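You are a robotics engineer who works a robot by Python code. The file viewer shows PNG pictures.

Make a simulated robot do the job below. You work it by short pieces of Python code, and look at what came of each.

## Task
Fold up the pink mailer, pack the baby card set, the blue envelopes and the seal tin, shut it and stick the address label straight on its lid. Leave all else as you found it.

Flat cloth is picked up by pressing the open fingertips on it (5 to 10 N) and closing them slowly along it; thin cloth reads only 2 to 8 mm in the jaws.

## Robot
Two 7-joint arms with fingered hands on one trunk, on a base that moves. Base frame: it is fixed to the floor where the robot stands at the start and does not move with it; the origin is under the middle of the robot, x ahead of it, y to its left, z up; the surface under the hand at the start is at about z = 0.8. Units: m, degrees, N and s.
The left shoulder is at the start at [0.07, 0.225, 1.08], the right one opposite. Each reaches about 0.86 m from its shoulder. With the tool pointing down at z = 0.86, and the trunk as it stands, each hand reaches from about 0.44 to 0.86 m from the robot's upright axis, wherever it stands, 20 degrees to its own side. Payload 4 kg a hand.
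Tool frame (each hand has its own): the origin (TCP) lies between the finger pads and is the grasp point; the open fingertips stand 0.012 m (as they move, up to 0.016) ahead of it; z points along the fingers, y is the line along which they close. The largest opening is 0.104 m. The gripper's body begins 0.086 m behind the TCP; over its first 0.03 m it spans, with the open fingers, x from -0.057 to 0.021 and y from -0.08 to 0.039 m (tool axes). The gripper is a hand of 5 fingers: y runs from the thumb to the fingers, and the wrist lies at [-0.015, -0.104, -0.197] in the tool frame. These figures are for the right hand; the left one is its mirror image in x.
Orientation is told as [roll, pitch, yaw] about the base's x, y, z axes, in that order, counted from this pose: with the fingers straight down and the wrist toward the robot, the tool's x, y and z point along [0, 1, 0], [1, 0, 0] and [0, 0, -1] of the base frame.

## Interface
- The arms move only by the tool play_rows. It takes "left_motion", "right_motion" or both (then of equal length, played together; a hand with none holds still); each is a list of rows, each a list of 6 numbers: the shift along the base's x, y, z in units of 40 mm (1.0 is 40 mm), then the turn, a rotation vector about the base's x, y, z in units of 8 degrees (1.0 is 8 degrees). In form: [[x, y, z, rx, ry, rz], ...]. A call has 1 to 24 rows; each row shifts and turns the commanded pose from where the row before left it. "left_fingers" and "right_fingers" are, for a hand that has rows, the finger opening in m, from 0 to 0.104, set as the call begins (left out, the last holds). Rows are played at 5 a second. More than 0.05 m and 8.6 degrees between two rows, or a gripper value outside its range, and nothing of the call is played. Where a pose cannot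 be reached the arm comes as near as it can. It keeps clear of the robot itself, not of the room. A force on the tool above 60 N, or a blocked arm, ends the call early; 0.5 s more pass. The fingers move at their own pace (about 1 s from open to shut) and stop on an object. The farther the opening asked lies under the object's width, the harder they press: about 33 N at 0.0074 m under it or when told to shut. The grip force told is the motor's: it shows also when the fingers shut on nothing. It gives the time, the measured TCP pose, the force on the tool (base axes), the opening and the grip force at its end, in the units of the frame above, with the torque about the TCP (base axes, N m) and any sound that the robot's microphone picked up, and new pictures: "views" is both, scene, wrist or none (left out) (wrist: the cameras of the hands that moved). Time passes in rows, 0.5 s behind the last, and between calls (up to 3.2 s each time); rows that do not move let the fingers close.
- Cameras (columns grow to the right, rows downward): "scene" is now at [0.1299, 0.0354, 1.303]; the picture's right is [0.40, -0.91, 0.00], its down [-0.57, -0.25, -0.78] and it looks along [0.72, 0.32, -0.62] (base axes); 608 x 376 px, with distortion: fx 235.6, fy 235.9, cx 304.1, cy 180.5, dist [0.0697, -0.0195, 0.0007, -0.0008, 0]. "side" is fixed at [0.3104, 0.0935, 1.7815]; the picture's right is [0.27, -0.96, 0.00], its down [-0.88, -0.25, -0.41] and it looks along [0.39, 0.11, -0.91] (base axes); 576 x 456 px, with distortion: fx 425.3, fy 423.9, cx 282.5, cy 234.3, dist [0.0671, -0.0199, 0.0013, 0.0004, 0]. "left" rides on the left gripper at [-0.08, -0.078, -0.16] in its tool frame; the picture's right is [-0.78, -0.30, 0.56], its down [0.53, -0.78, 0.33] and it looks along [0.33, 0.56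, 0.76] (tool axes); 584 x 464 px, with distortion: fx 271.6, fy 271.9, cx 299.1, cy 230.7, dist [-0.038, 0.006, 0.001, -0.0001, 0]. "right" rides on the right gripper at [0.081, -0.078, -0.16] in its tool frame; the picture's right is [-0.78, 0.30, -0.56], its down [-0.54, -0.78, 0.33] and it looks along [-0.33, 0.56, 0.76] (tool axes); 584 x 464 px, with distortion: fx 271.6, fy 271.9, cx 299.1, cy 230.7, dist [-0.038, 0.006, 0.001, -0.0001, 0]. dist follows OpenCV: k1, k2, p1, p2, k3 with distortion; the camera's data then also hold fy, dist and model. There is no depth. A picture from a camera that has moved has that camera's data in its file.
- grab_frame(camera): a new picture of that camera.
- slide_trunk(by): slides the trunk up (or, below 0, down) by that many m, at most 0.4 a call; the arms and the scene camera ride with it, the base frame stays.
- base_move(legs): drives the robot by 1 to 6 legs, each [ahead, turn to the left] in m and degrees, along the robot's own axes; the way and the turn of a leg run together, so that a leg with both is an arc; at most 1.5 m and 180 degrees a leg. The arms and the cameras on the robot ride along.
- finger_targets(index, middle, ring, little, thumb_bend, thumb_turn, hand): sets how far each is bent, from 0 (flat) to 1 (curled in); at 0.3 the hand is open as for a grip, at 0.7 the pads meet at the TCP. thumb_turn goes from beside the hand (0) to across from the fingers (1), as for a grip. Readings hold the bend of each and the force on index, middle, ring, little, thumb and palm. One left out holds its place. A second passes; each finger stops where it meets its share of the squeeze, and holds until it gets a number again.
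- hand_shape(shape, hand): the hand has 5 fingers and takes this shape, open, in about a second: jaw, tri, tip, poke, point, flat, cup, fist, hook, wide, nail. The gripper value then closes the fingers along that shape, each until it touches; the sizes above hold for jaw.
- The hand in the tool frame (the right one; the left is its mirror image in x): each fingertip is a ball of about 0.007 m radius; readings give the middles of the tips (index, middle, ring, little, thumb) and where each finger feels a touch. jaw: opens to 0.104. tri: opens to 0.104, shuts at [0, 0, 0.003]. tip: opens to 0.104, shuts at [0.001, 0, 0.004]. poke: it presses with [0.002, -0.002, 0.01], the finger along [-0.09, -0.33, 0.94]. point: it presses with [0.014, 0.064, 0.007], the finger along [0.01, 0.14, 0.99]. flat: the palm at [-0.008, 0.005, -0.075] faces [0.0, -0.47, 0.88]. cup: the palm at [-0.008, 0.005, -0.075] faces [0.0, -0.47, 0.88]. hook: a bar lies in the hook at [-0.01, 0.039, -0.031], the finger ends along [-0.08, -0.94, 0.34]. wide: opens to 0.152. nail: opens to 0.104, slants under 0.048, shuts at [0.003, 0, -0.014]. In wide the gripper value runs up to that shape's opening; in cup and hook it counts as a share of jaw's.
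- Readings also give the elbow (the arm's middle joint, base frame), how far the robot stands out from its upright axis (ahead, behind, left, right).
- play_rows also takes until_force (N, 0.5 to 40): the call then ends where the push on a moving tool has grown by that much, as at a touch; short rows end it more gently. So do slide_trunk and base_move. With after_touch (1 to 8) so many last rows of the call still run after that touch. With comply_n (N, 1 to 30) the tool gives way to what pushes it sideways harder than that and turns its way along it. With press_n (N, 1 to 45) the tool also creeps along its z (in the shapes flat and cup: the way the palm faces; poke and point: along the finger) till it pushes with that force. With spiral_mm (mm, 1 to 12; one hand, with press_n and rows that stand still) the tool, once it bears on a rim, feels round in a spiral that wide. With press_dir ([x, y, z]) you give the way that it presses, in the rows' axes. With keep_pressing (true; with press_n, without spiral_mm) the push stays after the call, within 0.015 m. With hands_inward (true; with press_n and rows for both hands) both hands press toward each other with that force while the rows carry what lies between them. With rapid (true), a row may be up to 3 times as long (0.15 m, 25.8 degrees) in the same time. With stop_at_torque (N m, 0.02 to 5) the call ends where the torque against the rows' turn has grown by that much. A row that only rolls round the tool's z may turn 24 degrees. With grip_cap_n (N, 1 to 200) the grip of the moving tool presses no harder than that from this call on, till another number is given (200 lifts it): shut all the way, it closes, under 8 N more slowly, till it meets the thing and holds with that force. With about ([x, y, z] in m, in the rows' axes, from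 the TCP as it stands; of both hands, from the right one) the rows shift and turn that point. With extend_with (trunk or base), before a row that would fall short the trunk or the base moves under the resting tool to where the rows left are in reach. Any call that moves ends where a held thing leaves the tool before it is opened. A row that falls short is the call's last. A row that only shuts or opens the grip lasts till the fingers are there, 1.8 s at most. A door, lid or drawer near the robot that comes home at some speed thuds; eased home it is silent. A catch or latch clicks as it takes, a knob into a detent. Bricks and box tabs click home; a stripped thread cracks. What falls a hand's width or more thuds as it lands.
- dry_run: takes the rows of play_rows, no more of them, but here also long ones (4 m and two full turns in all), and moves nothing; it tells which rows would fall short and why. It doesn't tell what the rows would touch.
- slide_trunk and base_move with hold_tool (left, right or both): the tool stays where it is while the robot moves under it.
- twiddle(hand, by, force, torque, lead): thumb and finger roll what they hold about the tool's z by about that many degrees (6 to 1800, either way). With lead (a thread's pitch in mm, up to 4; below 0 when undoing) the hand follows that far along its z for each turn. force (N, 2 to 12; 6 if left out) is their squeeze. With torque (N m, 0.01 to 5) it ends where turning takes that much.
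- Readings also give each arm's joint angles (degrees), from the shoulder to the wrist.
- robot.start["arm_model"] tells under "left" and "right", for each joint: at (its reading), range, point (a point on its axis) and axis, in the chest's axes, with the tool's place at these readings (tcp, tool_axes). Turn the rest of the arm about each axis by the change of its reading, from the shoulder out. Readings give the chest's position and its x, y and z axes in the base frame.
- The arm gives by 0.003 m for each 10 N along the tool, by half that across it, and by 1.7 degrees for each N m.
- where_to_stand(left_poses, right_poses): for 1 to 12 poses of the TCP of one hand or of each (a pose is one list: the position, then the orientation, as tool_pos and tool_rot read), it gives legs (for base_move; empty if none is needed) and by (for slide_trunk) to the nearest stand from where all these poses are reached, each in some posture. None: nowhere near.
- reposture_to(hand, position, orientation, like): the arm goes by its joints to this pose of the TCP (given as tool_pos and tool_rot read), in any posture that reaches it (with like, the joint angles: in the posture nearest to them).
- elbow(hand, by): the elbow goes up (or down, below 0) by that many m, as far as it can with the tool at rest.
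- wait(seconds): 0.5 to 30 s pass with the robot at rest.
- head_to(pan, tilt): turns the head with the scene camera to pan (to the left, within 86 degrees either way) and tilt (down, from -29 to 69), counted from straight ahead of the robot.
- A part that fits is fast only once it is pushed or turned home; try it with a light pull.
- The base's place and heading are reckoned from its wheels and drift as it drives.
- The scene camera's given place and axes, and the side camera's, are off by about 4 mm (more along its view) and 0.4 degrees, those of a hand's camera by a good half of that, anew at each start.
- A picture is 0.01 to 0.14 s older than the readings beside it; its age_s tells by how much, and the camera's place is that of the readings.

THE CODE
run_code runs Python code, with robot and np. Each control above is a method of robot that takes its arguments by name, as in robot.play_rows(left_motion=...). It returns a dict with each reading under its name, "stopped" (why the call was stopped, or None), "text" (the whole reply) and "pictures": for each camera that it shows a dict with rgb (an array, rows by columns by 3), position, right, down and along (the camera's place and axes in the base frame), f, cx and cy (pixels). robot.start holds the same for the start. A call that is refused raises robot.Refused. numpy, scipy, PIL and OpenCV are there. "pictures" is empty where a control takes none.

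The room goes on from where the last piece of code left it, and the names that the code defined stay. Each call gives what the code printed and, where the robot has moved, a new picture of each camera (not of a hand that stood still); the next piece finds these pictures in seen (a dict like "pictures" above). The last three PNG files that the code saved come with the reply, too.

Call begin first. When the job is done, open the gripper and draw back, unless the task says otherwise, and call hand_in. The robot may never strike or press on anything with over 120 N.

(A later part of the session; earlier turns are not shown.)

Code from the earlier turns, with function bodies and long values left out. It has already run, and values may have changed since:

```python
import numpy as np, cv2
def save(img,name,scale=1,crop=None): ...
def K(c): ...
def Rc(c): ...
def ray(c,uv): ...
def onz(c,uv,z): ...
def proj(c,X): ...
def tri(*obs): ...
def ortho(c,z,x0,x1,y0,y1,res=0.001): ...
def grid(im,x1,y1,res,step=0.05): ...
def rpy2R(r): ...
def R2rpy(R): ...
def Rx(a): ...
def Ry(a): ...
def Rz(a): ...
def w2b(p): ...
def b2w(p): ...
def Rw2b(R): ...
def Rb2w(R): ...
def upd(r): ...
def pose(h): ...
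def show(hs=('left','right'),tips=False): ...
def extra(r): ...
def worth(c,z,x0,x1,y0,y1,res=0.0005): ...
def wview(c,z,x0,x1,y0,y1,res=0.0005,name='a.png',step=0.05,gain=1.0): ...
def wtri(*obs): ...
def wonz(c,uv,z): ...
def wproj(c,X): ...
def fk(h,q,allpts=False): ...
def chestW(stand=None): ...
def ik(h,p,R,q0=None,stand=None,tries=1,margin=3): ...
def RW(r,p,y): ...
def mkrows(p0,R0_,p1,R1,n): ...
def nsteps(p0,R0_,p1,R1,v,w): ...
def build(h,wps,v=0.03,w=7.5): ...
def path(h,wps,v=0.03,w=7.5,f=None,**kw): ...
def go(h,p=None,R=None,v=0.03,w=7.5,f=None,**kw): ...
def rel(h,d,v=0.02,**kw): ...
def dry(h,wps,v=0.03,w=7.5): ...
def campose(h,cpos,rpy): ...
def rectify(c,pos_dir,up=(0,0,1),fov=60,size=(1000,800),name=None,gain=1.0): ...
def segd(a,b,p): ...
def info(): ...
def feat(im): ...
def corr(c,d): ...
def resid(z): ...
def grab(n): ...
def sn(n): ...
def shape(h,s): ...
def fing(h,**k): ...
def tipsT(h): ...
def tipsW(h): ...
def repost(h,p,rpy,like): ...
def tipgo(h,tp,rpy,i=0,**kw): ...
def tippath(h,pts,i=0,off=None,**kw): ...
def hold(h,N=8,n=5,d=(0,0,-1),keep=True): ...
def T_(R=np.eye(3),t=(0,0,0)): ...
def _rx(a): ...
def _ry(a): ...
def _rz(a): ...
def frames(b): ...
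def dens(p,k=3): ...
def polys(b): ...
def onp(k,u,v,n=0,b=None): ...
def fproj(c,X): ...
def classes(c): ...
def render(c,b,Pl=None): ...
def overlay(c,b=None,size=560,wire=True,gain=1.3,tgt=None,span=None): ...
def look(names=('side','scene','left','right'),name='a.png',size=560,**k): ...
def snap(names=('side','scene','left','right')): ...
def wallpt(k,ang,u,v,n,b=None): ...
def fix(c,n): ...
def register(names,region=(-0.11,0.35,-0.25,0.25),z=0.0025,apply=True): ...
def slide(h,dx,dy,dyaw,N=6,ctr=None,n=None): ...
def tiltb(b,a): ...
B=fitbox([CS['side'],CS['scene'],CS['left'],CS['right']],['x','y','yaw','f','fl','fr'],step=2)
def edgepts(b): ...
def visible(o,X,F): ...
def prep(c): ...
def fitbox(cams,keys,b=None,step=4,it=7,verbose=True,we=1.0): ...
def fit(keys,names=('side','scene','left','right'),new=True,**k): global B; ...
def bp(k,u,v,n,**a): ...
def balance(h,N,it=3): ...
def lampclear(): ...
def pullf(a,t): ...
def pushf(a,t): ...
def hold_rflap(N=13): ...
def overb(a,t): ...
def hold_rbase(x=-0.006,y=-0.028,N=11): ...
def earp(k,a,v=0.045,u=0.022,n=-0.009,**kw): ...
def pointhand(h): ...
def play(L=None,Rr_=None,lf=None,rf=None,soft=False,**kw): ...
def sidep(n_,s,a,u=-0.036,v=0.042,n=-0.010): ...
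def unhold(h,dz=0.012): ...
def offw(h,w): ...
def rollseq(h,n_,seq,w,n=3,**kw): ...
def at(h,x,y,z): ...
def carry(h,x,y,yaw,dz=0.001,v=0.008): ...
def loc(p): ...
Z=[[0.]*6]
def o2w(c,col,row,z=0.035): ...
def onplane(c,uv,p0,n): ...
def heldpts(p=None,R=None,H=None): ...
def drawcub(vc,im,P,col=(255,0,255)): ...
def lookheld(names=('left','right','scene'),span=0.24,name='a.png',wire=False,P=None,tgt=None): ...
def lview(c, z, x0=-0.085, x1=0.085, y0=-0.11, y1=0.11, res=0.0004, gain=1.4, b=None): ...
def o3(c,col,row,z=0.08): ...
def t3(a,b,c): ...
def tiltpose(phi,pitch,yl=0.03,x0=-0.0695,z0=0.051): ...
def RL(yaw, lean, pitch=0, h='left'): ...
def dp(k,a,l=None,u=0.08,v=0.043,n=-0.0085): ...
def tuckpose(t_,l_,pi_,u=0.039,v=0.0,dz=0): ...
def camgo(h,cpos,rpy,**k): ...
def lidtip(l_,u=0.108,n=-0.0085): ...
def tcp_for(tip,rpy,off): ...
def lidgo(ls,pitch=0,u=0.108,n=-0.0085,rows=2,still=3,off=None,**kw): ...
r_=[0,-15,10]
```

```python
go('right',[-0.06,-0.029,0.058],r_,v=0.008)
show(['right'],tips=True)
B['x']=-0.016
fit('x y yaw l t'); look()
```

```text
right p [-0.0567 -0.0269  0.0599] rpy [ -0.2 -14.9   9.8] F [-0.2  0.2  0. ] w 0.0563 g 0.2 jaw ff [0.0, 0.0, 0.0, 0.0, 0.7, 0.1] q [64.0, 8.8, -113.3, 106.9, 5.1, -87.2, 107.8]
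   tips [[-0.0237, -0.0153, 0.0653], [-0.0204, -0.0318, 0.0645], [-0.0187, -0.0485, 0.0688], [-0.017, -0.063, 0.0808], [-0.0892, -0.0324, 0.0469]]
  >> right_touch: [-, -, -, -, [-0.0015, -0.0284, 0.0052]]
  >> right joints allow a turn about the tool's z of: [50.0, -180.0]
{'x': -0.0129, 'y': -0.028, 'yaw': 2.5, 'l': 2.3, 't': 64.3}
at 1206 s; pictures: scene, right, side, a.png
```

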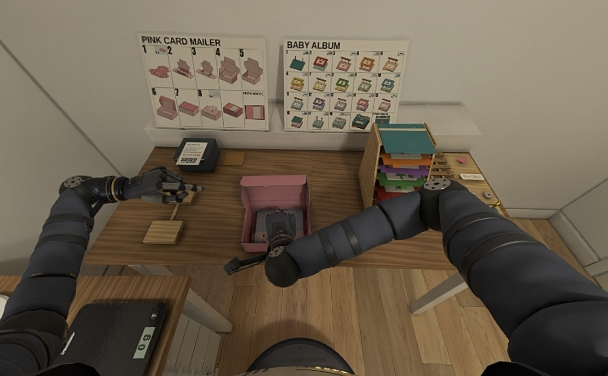

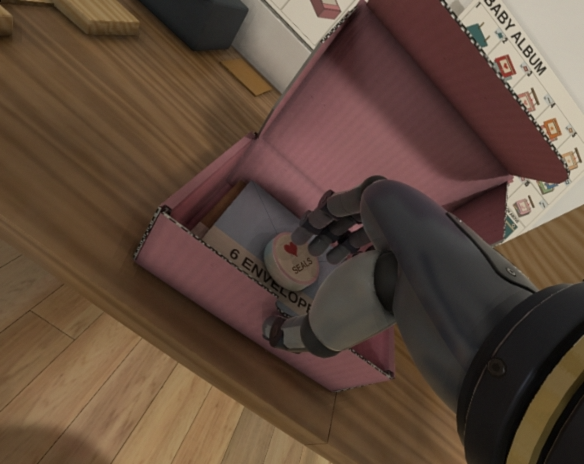

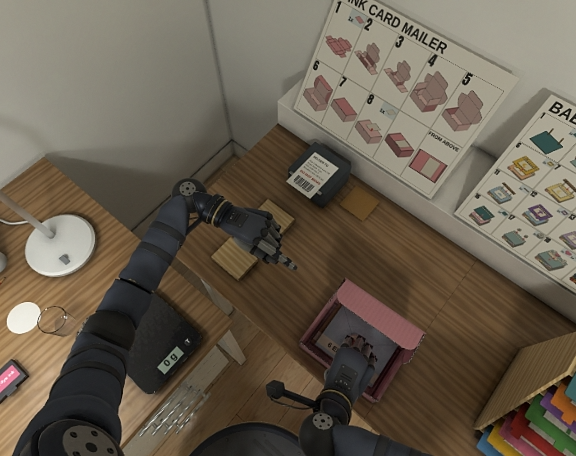

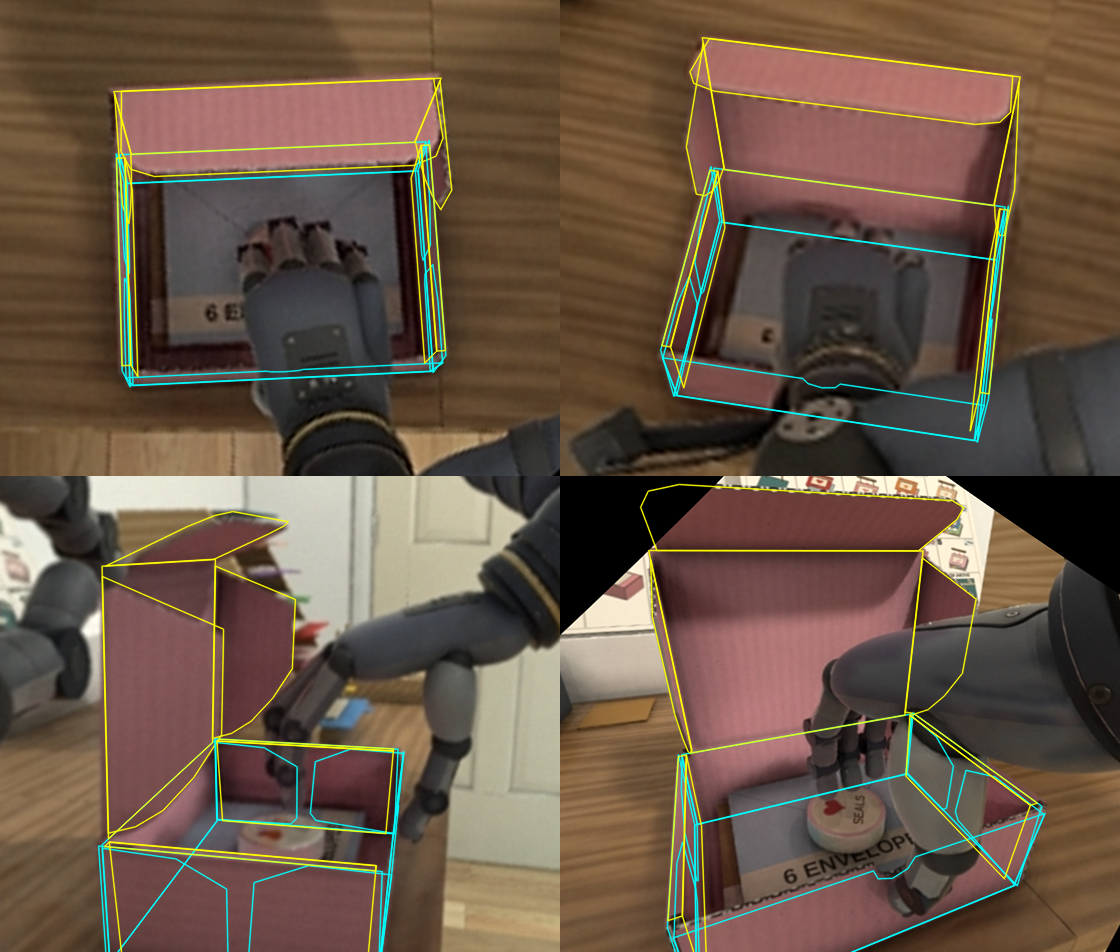

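```python
go('right',[-0.036,-0.026,0.058],r_,v=0.008)
path('right',[([-0.046,-0.026,0.06],r_,2),([-0.055,-0.026,0.15],r_),([-0.06,-0.026,0.27],r_)],v=0.025)
play(Rr_=Z*4,rf=0.104)
show(['right'])
B['x']=0.008
fit('x y yaw l t'); look()
```

```text
right p [-0.0612 -0.0244  0.2704] rpy [  0.5 -15.   10.2] F [ 0.2 -0.4 -0.5] w 0.0987 g 0.1 jaw ff [0.1, 0.1, 0.1, 0.0, 0.0, 0.0] q [81.7, 9.9, -91.1, 124.9, 30.3, -103.1, 97.5]
  >> left_mean force: [-0.01, 0.03, -0.09]
  >> right_mean force: [0.04, -0.07, -0.01]
  >> right joints allow a turn about the tool's z of: [70.0, -260.0]
{'x': 0.0078, 'y': -0.0279, 'yaw': 2.9, 'l': 2.3, 't': 66.2}
at 1215 s; pictures: scene, right, side, a.png
```

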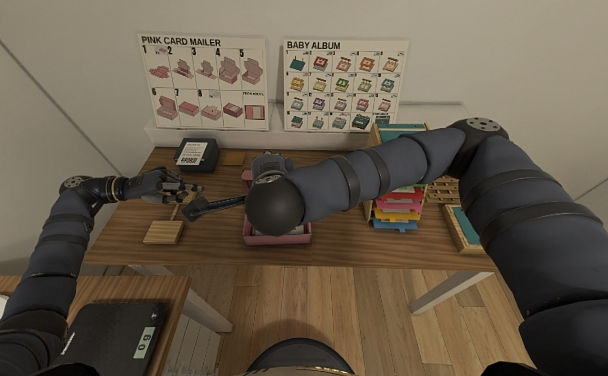

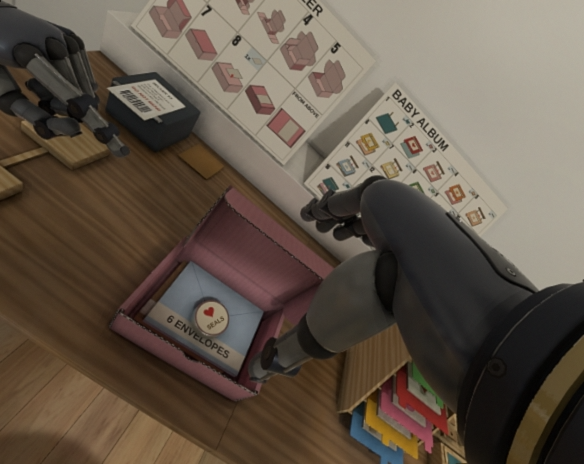

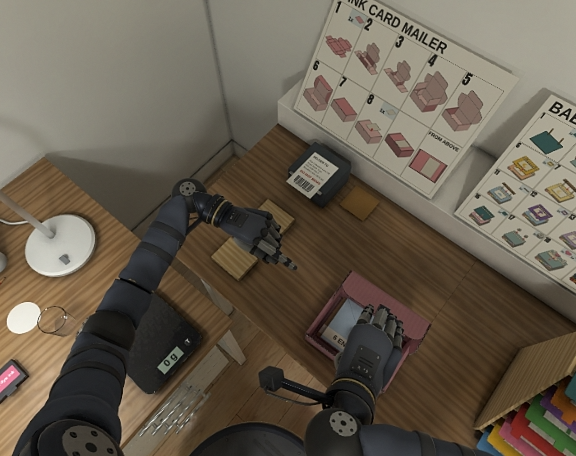

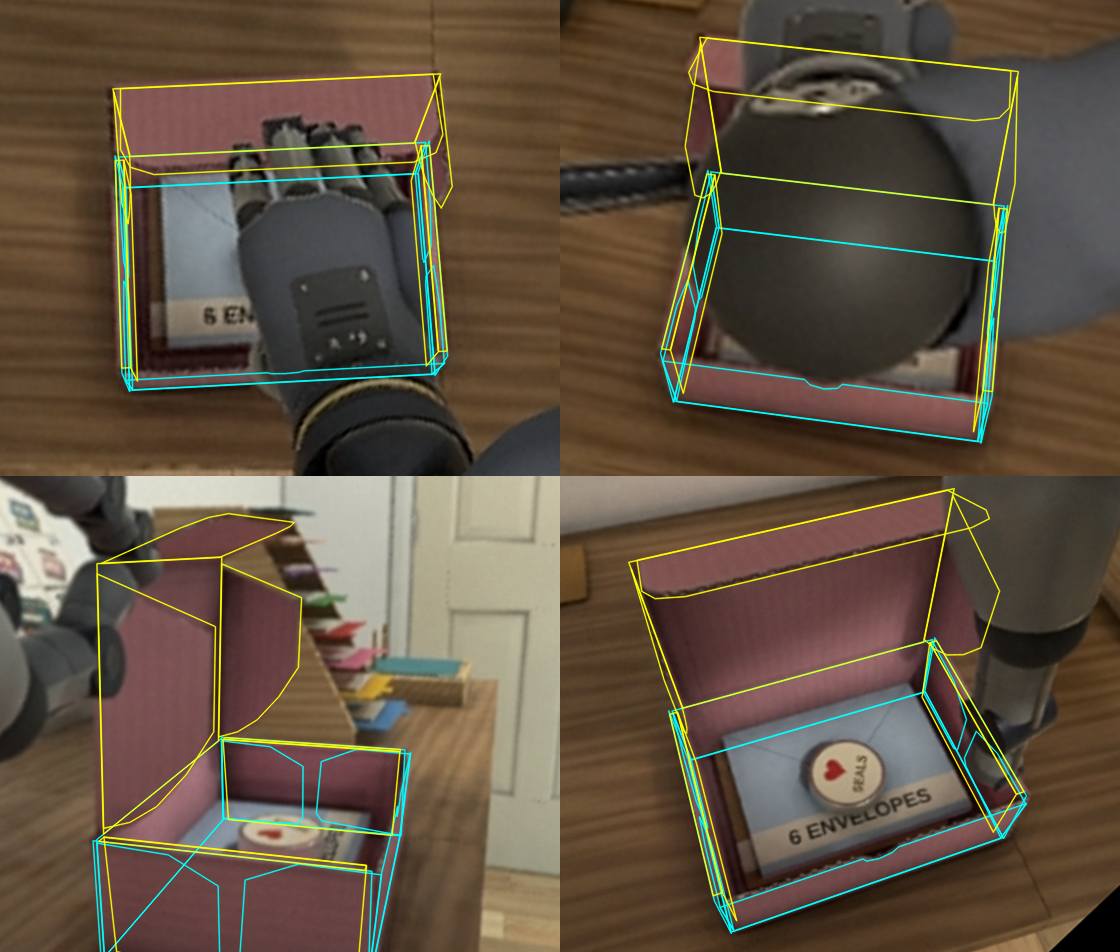

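```python
FO=np.array([-0.003,0.059,0.004])
def tkgo(seq,rows=2,still=3,off=None,v=0.0,**kw):
    off=FO if off is None else off
    wps=[]
    for s_ in seq:
        l_,t_,d_,pi_=s_[:4]; n_=s_[4] if len(s_)>4 else -0.008
        r_=[0,pi_,B['yaw']]
        wps.append((tcp_for(bp('t',d_,v,n_,l=l_,t=t_),r_,off),r_,rows))
    if still: wps.append((wps[-1][0],wps[-1][1],still))
    return path('right',wps,**kw)
tkgo([(2.3,66,0.02,0,-0.035)],rows=6,still=0)
tkgo([(2.3,66,0.02,0,-0.015),(2.3,66,0.02,0),(8,69,0.021,0),(14,71,0.022,0),(20,73,0.023,0)]); show(['right'])
B.update(l=20,t=73)
fit('x y yaw l t'); look()
```

```text
right p [-0.0555 -0.0269  0.2018] rpy [-0.1 -0.1  3. ] F [0.8 0.  0. ] w 0.0992 g 0.0 jaw ff [0.1, 0.6, 0.1, 0.1, 0.0, 0.0] q [75.1, 9.0, -90.1, 113.4, 38.7, -99.8, 96.9]
  >> left_mean force: [0.0, -0.2, -0.17]
  >> right_mean force: [0.06, 0.15, 0.76]
  >> right_touch: [-, [-0.0079, 0.0624, 0.0125], -, -, -]
  >> right joints allow a turn about the tool's z of: [80.0, -250.0]
{'x': 0.0078, 'y': -0.0275, 'yaw': 2.2, 'l': 19.0, 't': 63.3}
at 1219 s; pictures: scene, right, side, a.png
```

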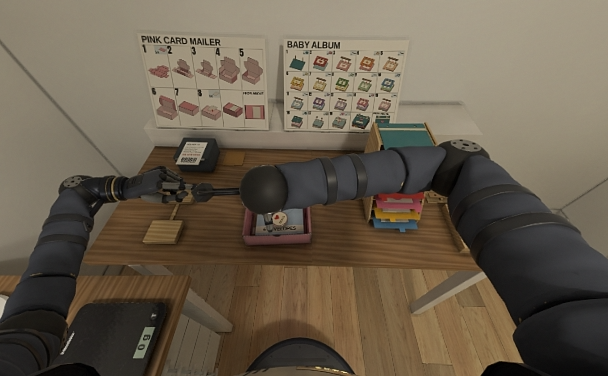

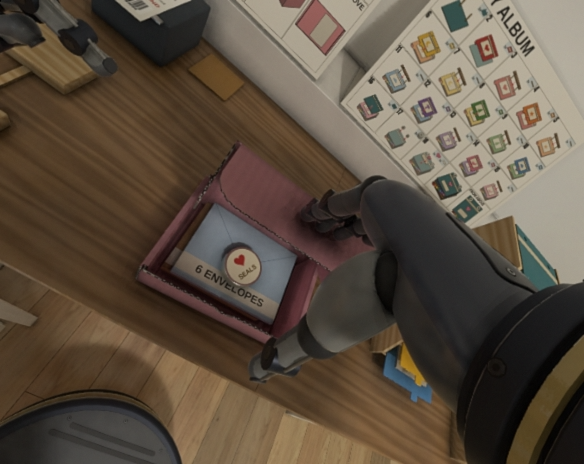

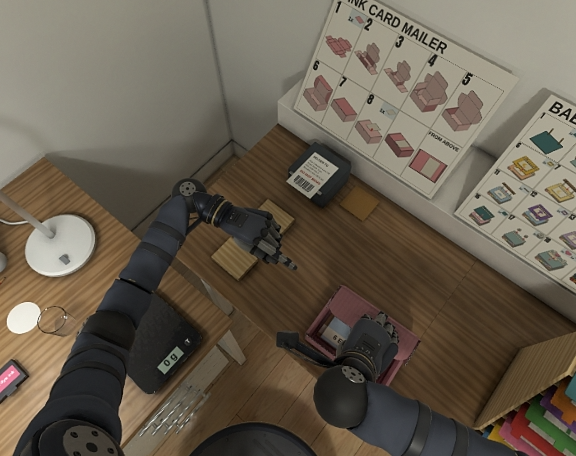

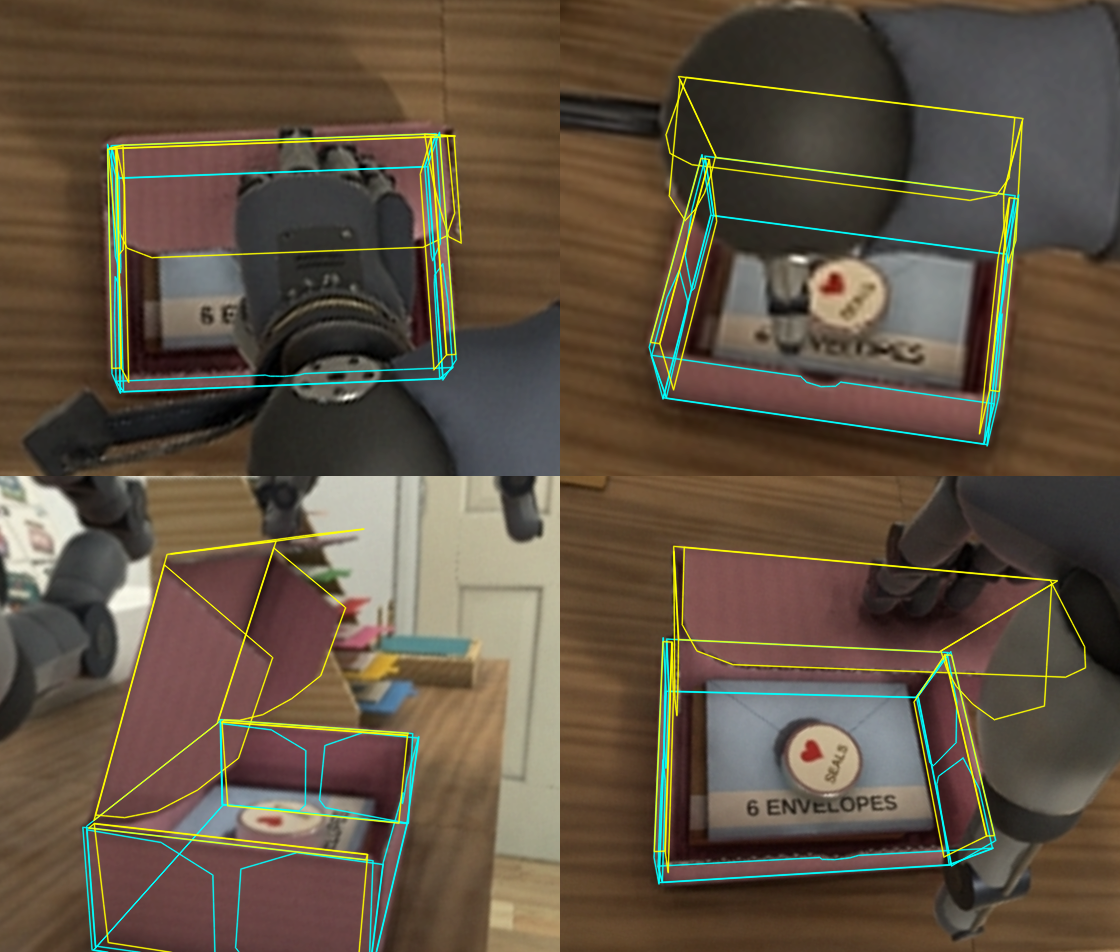

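```python
B.update(x=0.0078,y=-0.0278,yaw=2.7)
tkgo([(26,74,0.023,-2),(32,74,0.024,-4),(38,74,0.025,-5)]); show(['right'])
B.update(l=38,t=72)
fit('x y yaw l t'); look()
```

```text
right p [-0.0905 -0.0288  0.1668] rpy [-0.1 -5.1  2.6] F [-0.4  1.2  0.2] w 0.0992 g 0.1 jaw ff [0.0, 0.7, 0.0, 0.0, 0.0, 0.1] q [71.0, 7.1, -98.4, 118.4, 28.1, -103.6, 105.5]
  >> left_mean force: [-0.14, -0.34, -0.03]
  >> right_mean force: [0.01, 0.16, 1.29]
  >> right_touch: [-, [-0.0076, 0.0624, 0.0124], -, -, -]
  >> right joints allow a turn about the tool's z of: [70.0, -90.0]
{'x': 0.0091, 'y': -0.027, 'yaw': 2.9, 'l': 34.6, 't': 79.2}
at 1221 s; pictures: scene, right, side, a.png
```

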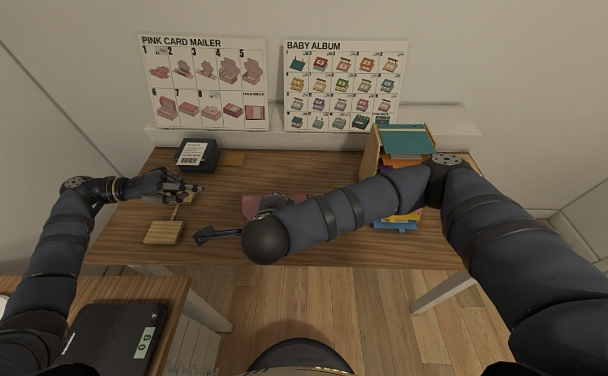

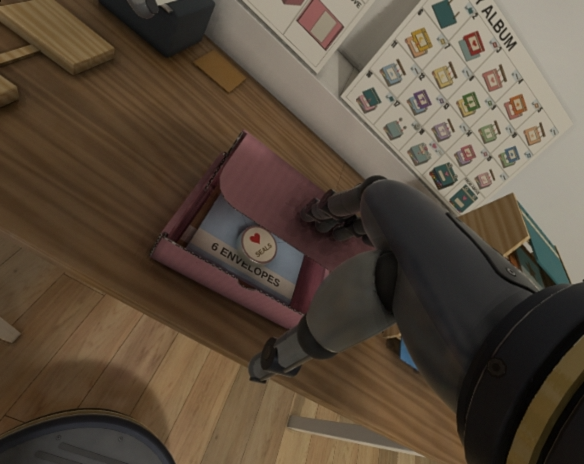

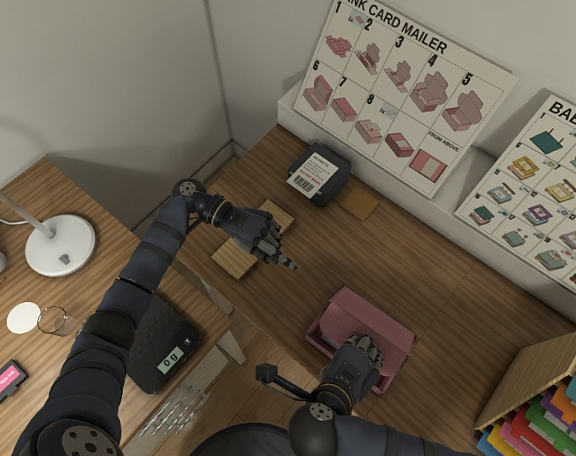

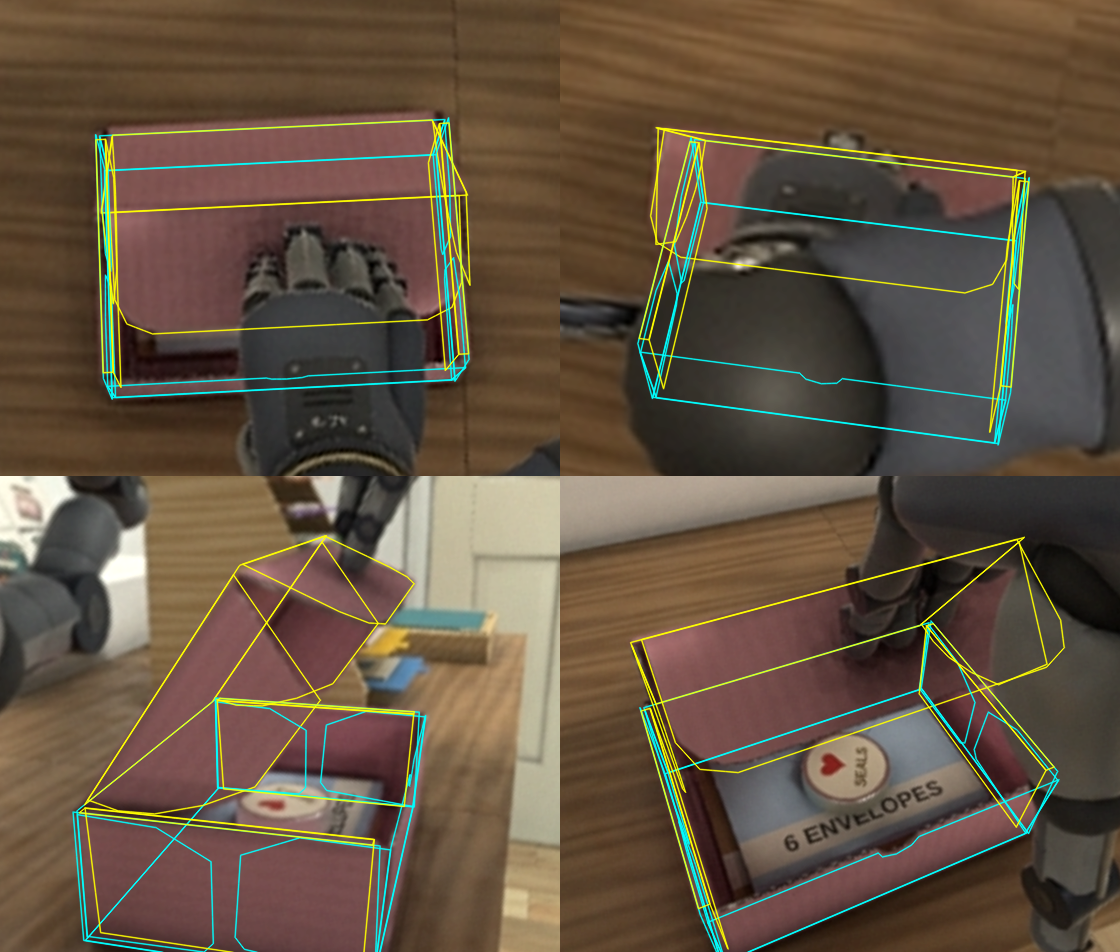

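```python
B.update(x=0.0078,y=-0.0278,yaw=2.7)
tkgo([(43,74,0.0255,-6),(47,74,0.026,-7),(52,74,0.0265,-8)]); show(['right'])
B.update(l=49,t=78)
fit('x y yaw l t'); look(wire=False,gain=1.7)
```

```text
right p [-0.1125 -0.032   0.1316] rpy [ 0.2 -8.1  2.5] F [0.5 0.3 0.4] w 0.0992 g 0.0 jaw ff [0.1, 0.8, 0.0, 0.0, 0.0, 0.1] q [66.8, 5.9, -104.8, 119.2, 19.7, -105.2, 110.1]
  >> left_mean force: [-0.11, 0.37, -0.24]
  >> right_mean force: [-0.32, -0.31, 1.17]
  >> right_touch: [-, [-0.0067, 0.0615, 0.0121], -, -, -]
  >> right joints allow a turn about the tool's z of: [60.0, -110.0]
{'x': 0.0086, 'y': -0.0274, 'yaw': 3.2, 'l': 48.7, 't': 83.4}
at 1223 s; pictures: scene, right, side, a.png
```

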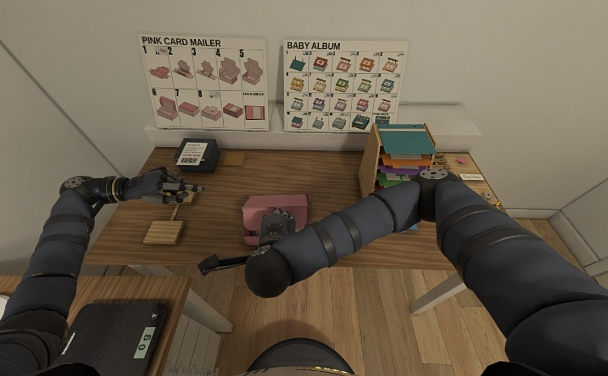

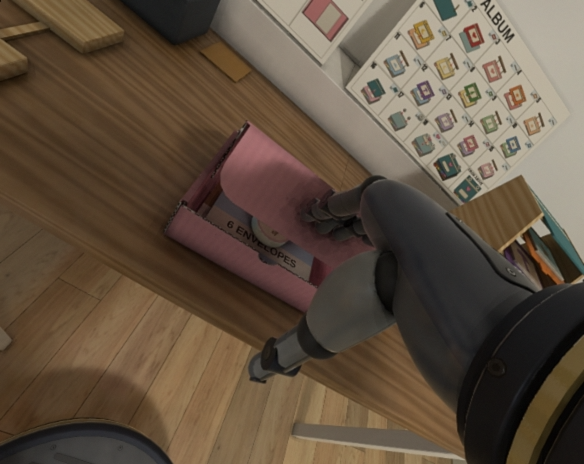

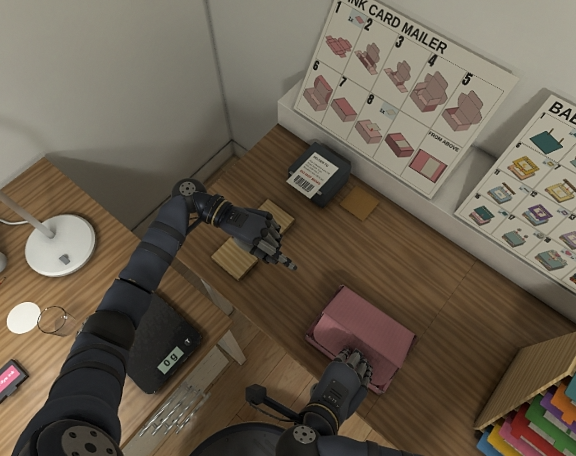

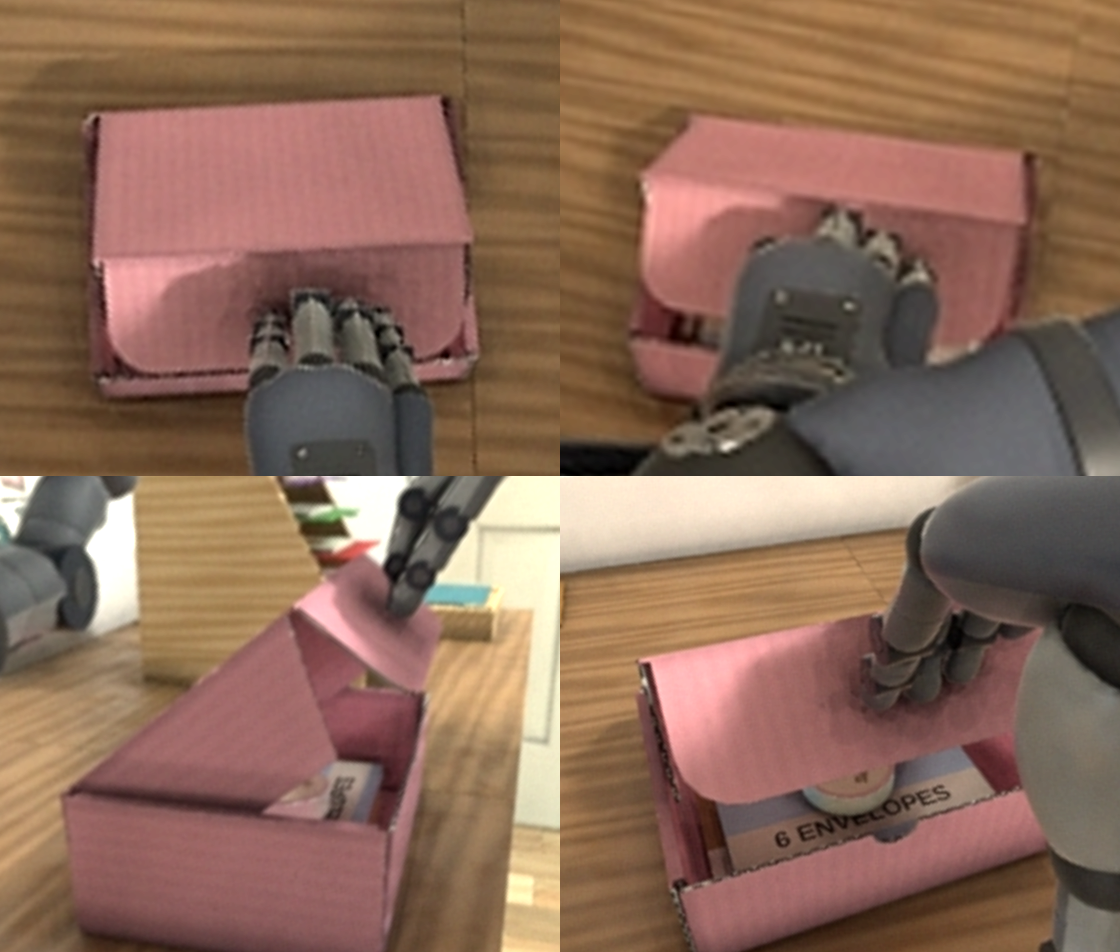

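```python
tp_=tipsW('right')[1]; print(loc(tp_), [ (d_,loc(bp('t',d_,0,-0.009))) for d_ in (0.025,0.03,0.035)])
B.update(x=0.0078,y=-0.0278,yaw=2.9)
tkgo([(58,72,0.027,-9),(64,71,0.027,-10),(70,70,0.027,-11),(76,69,0.027,-12)]); show(['right'])
B.update(l=73,t=78)
fit('x y yaw l t'); look(gain=1.7)
```

```text
[-0.0623 -0.009   0.1327] [(0.025, array([-0.0565, -0.    ,  0.1398])), (0.03, array([-0.0602, -0.    ,  0.1365])), (0.035, array([-0.0639, -0.    ,  0.1331]))]
right p [-0.1351 -0.0293  0.0722] rpy [ -0.2 -11.8   3.1] F [-1.  -0.   0.2] w 0.0981 g 0.0 jaw ff [0.1, 0.6, 0.1, 0.1, 0.1, 0.1] q [61.7, 3.1, -114.9, 114.5, 10.1, -104.2, 116.2]
  >> left_mean force: [-0.32, -0.17, 0.4]
  >> right_mean force: [-0.76, 0.27, 0.39]
  >> right_touch: [-, [-0.0062, 0.0614, 0.0111], -, -, -]
  >> right joints allow a turn about the tool's z of: [50.0, -170.0]
{'x': 0.0089, 'y': -0.0266, 'yaw': 3.5, 'l': 64.4, 't': 83.3}
at 1226 s; pictures: scene, right, side, a.png
```

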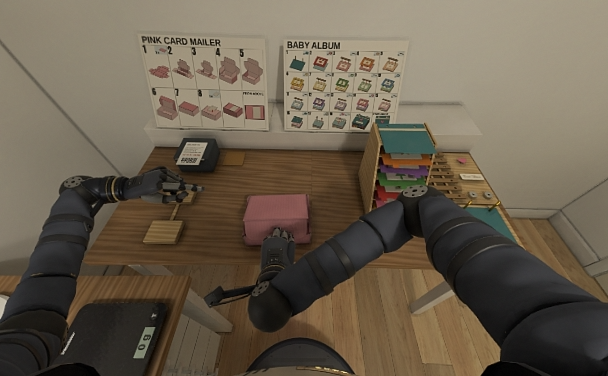

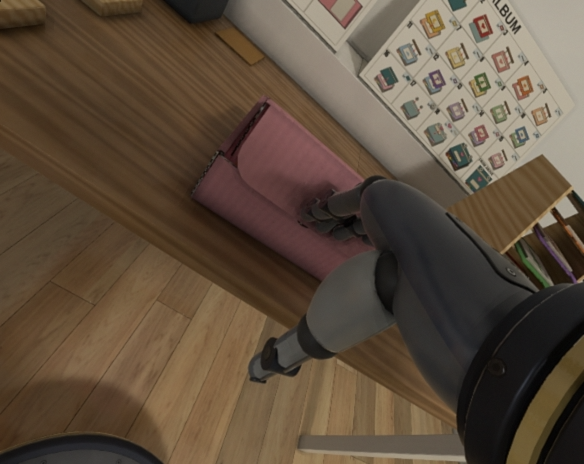

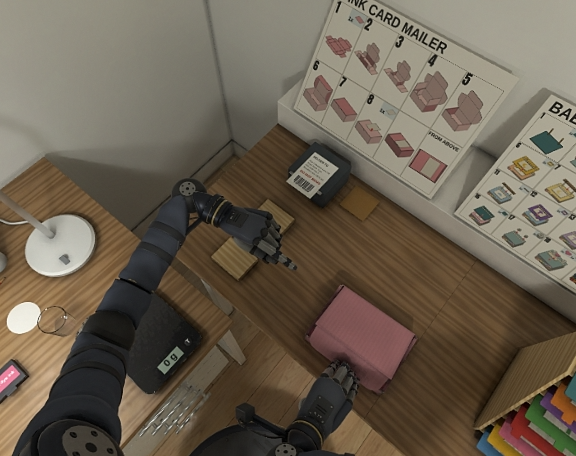

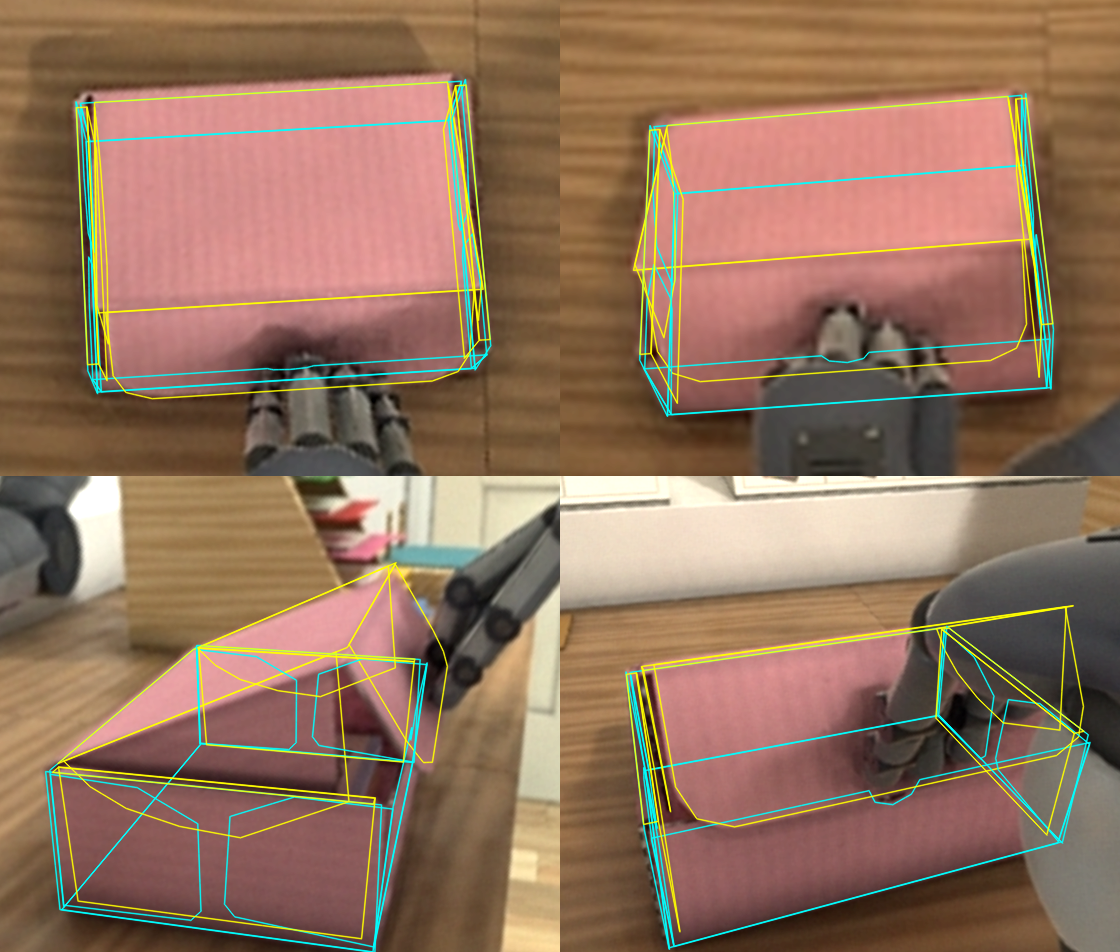

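```python
upd(robot.wait(seconds=3))
tkgo([(66,64,0.03,-11),(56,64,0.032,-10),(46,64,0.034,-9,-0.012),(36,64,0.034,-8,-0.02)],still=0)
rel('right',[0,0,0.02]); show(['right'])
B.update(l=40,t=68)
fit('x y yaw l t'); look(gain=1.7)
```

```text
right p [-0.0938 -0.0312  0.2017] rpy [-0.  -8.3  3.6] F [-0.1  0.5 -0.2] w 0.0987 g 0.0 jaw ff [0.1, 0.0, 0.0, 0.0, 0.1, 0.0] q [74.0, 6.9, -96.2, 122.6, 29.0, -107.6, 105.5]
  >> right joints allow a turn about the tool's z of: [60.0, -90.0]
{'x': 0.0103, 'y': -0.0283, 'yaw': 3.1, 'l': 47.6, 't': 66.9}
at 1231 s; pictures: scene, right, side, a.png
```

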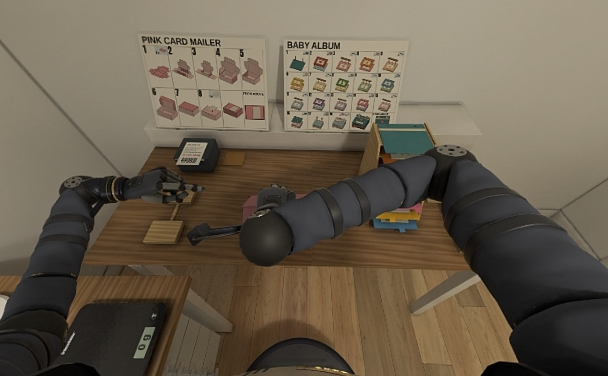

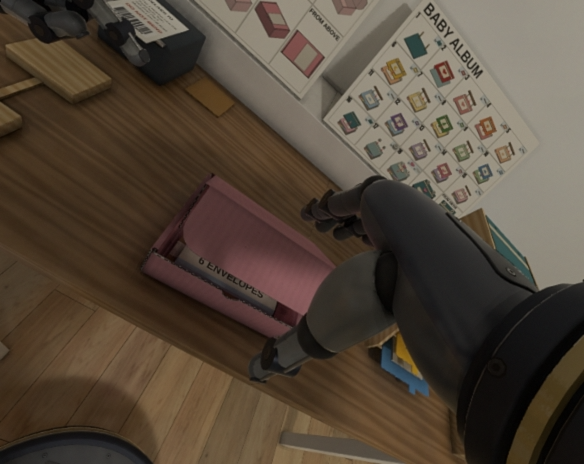

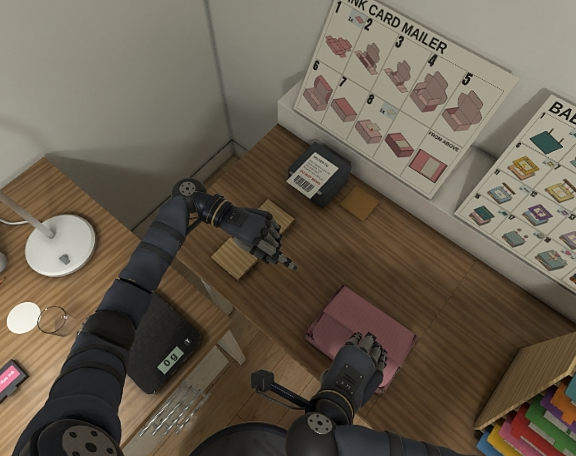

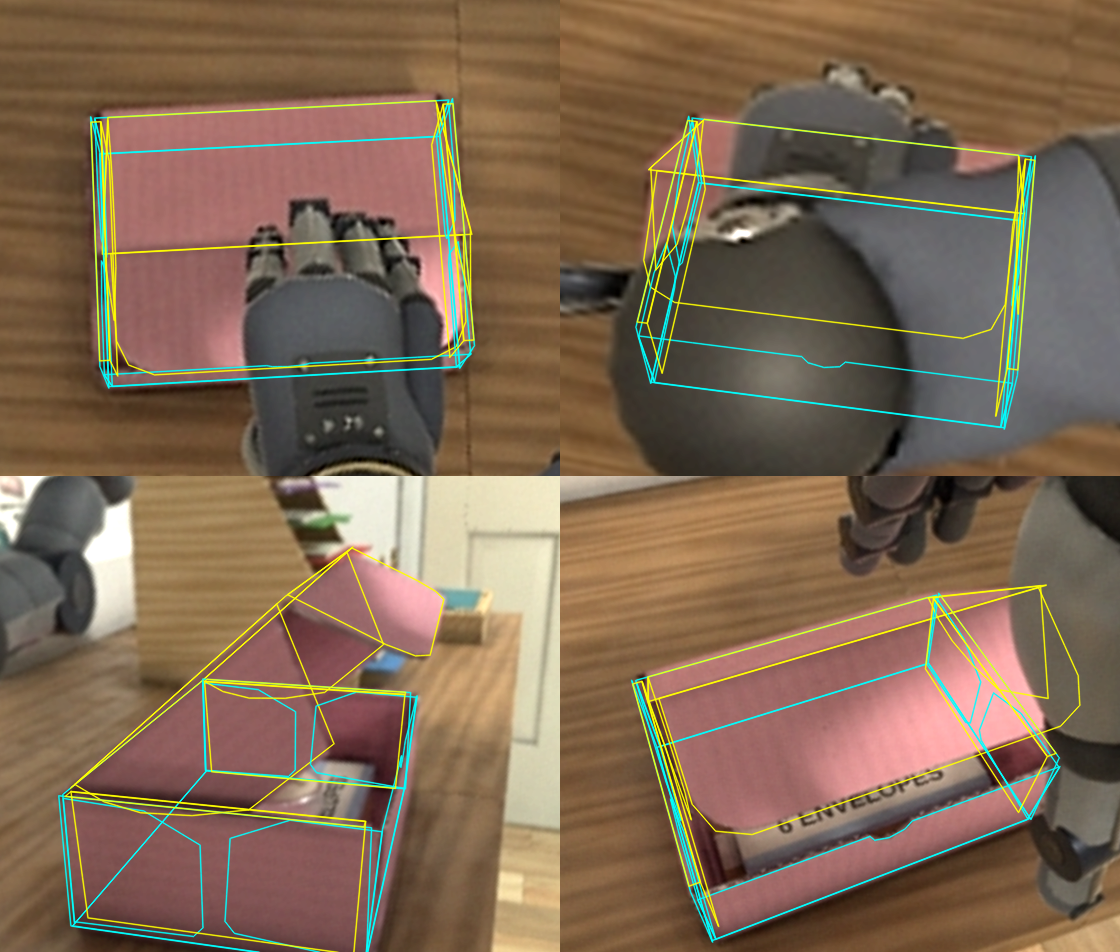

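```python
shape('left','jaw'); play(L=Z*5,lf=0.08)
TL=tipsT('left'); print(TL)
def stopR(lean=12,pit=-12):
    R=Rz(B['yaw'])@Ry(lean)@RW(0,pit,-90)
    for _ in range(3):
        d=R@(TL[0]-TL[4]); a=np.degrees(np.arctan2(d[1],d[0]))-(B['yaw']-90)
        R=Rz(-a)@R
    return R
RS=stopR(); mid_=(TL[0]+TL[4])/2
def stopP(gap=0.0,z=0.038): return at('left',0.0674+0.008+gap,0.0,z)-RS@mid_
print(RS, stopP(), [loc(stopP()+RS@t_) for t_ in TL])
print(ik('left',stopP(0.008),RS))
dry('left',[([0.07,0.15,0.17],RW(0,-30,-82)),(stopP(0.02,0.15),RS),(stopP(0.008,0.038),RS)])
```

```text
[[-0.0056  0.0467  0.0046]
 [ 0.0111  0.0472  0.0041]
 [ 0.0274  0.0477  0.0004]
 [ 0.043   0.0492 -0.0147]
 [-0.0006 -0.0482  0.003 ]]
[[ 0.976   0.1079 -0.1891]
 [ 0.0648 -0.9731 -0.2209]
 [-0.2079  0.2034 -0.9568]] [ 0.0894 -0.0239  0.0411] [array([ 0.0754, -0.0466,  0.0447]), array([ 0.0919, -0.0468,  0.0418]), array([ 0.1086, -0.0463,  0.0421]), array([ 0.1269, -0.0444,  0.0536]), array([0.0754, 0.0466, 0.0259])]
(np.float64(0.0), array([ 49.,   8., -29.,  37.,  78., -82., -79.]), array([-0.163,  0.166,  0.27 ]))
every row is in reach
left fingertips at the last pose, as now bent (base frame): [[0.585, -0.105, 0.848], [0.6, -0.111, 0.844], [0.615, -0.117, 0.845], [0.634, -0.122, 0.856], [0.62, -0.019, 0.828]]
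at 1234 s; pictures: scene, left, side
```

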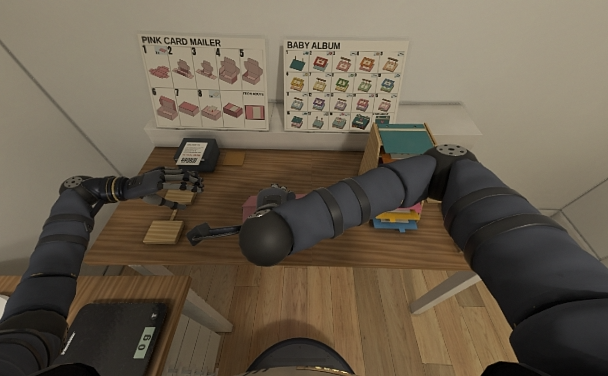

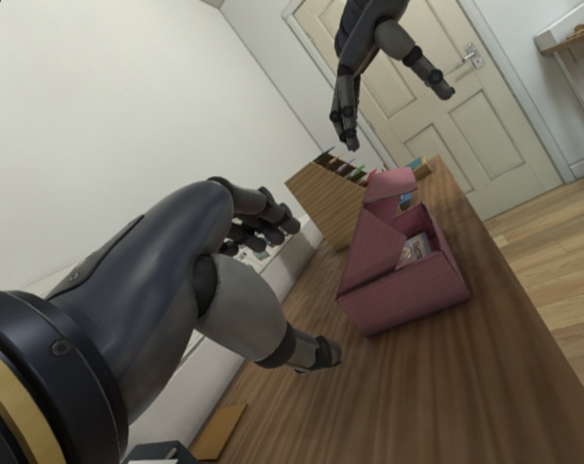

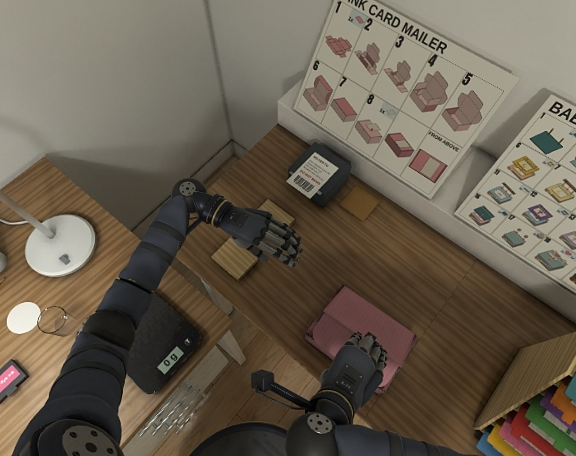

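```python
path('left',[([0.07,0.15,0.17],RW(0,-30,-82)),(stopP(0.025,0.15),RS)])
path('left',[(stopP(0.015,0.045),RS),(stopP(0.0,0.045),RS,4),(stopP(0.0,0.045),RS,3)],v=0.02)
show(['left'],tips=True); info()
fit('x y yaw l t'); look(gain=1.7)
print([loc(t_) for t_ in tipsW('left')])
```

```text
left p [ 0.0904 -0.0266  0.0476] rpy [-12.3 -11.9 -83.7] F [ 0.1  0.3 -0.3] w 0.0805 g 0.1 jaw ff [0.1, 0.0, 0.0, 0.0, 0.0, 0.0] q [46.7, 9.9, -30.4, 43.7, 78.6, -81.9, -74.6]
   tips [[0.0891, -0.0735, 0.054], [0.1055, -0.0728, 0.0511], [0.1222, -0.0714, 0.0513], [0.1404, -0.0684, 0.0628], [0.084, 0.0195, 0.0349]]
  >> left_mean force: [0.03, 0.21, 0.05]
  >> right_mean force: [-0.09, -0.15, -0.09]
  >> left joints allow a turn about the tool's z of: [10.0, -110.0]
chest [-0.4908 -0.0973  0.4709] head 0.4 elbows [-0.173  0.178  0.257] [-0.098 -0.34   0.379]
lamp clearance 0.271
{'x': 0.0107, 'y': -0.0272, 'yaw': 2.9, 'l': 48.5, 't': 64.7}
[array([ 0.0759, -0.0502,  0.0513]), array([ 0.0924, -0.0503,  0.0484]), array([ 0.1091, -0.0497,  0.0486]), array([ 0.1275, -0.0477,  0.0601]), array([0.0755, 0.043 , 0.0322])]
at 1239 s; pictures: scene, left, side, a.png
```

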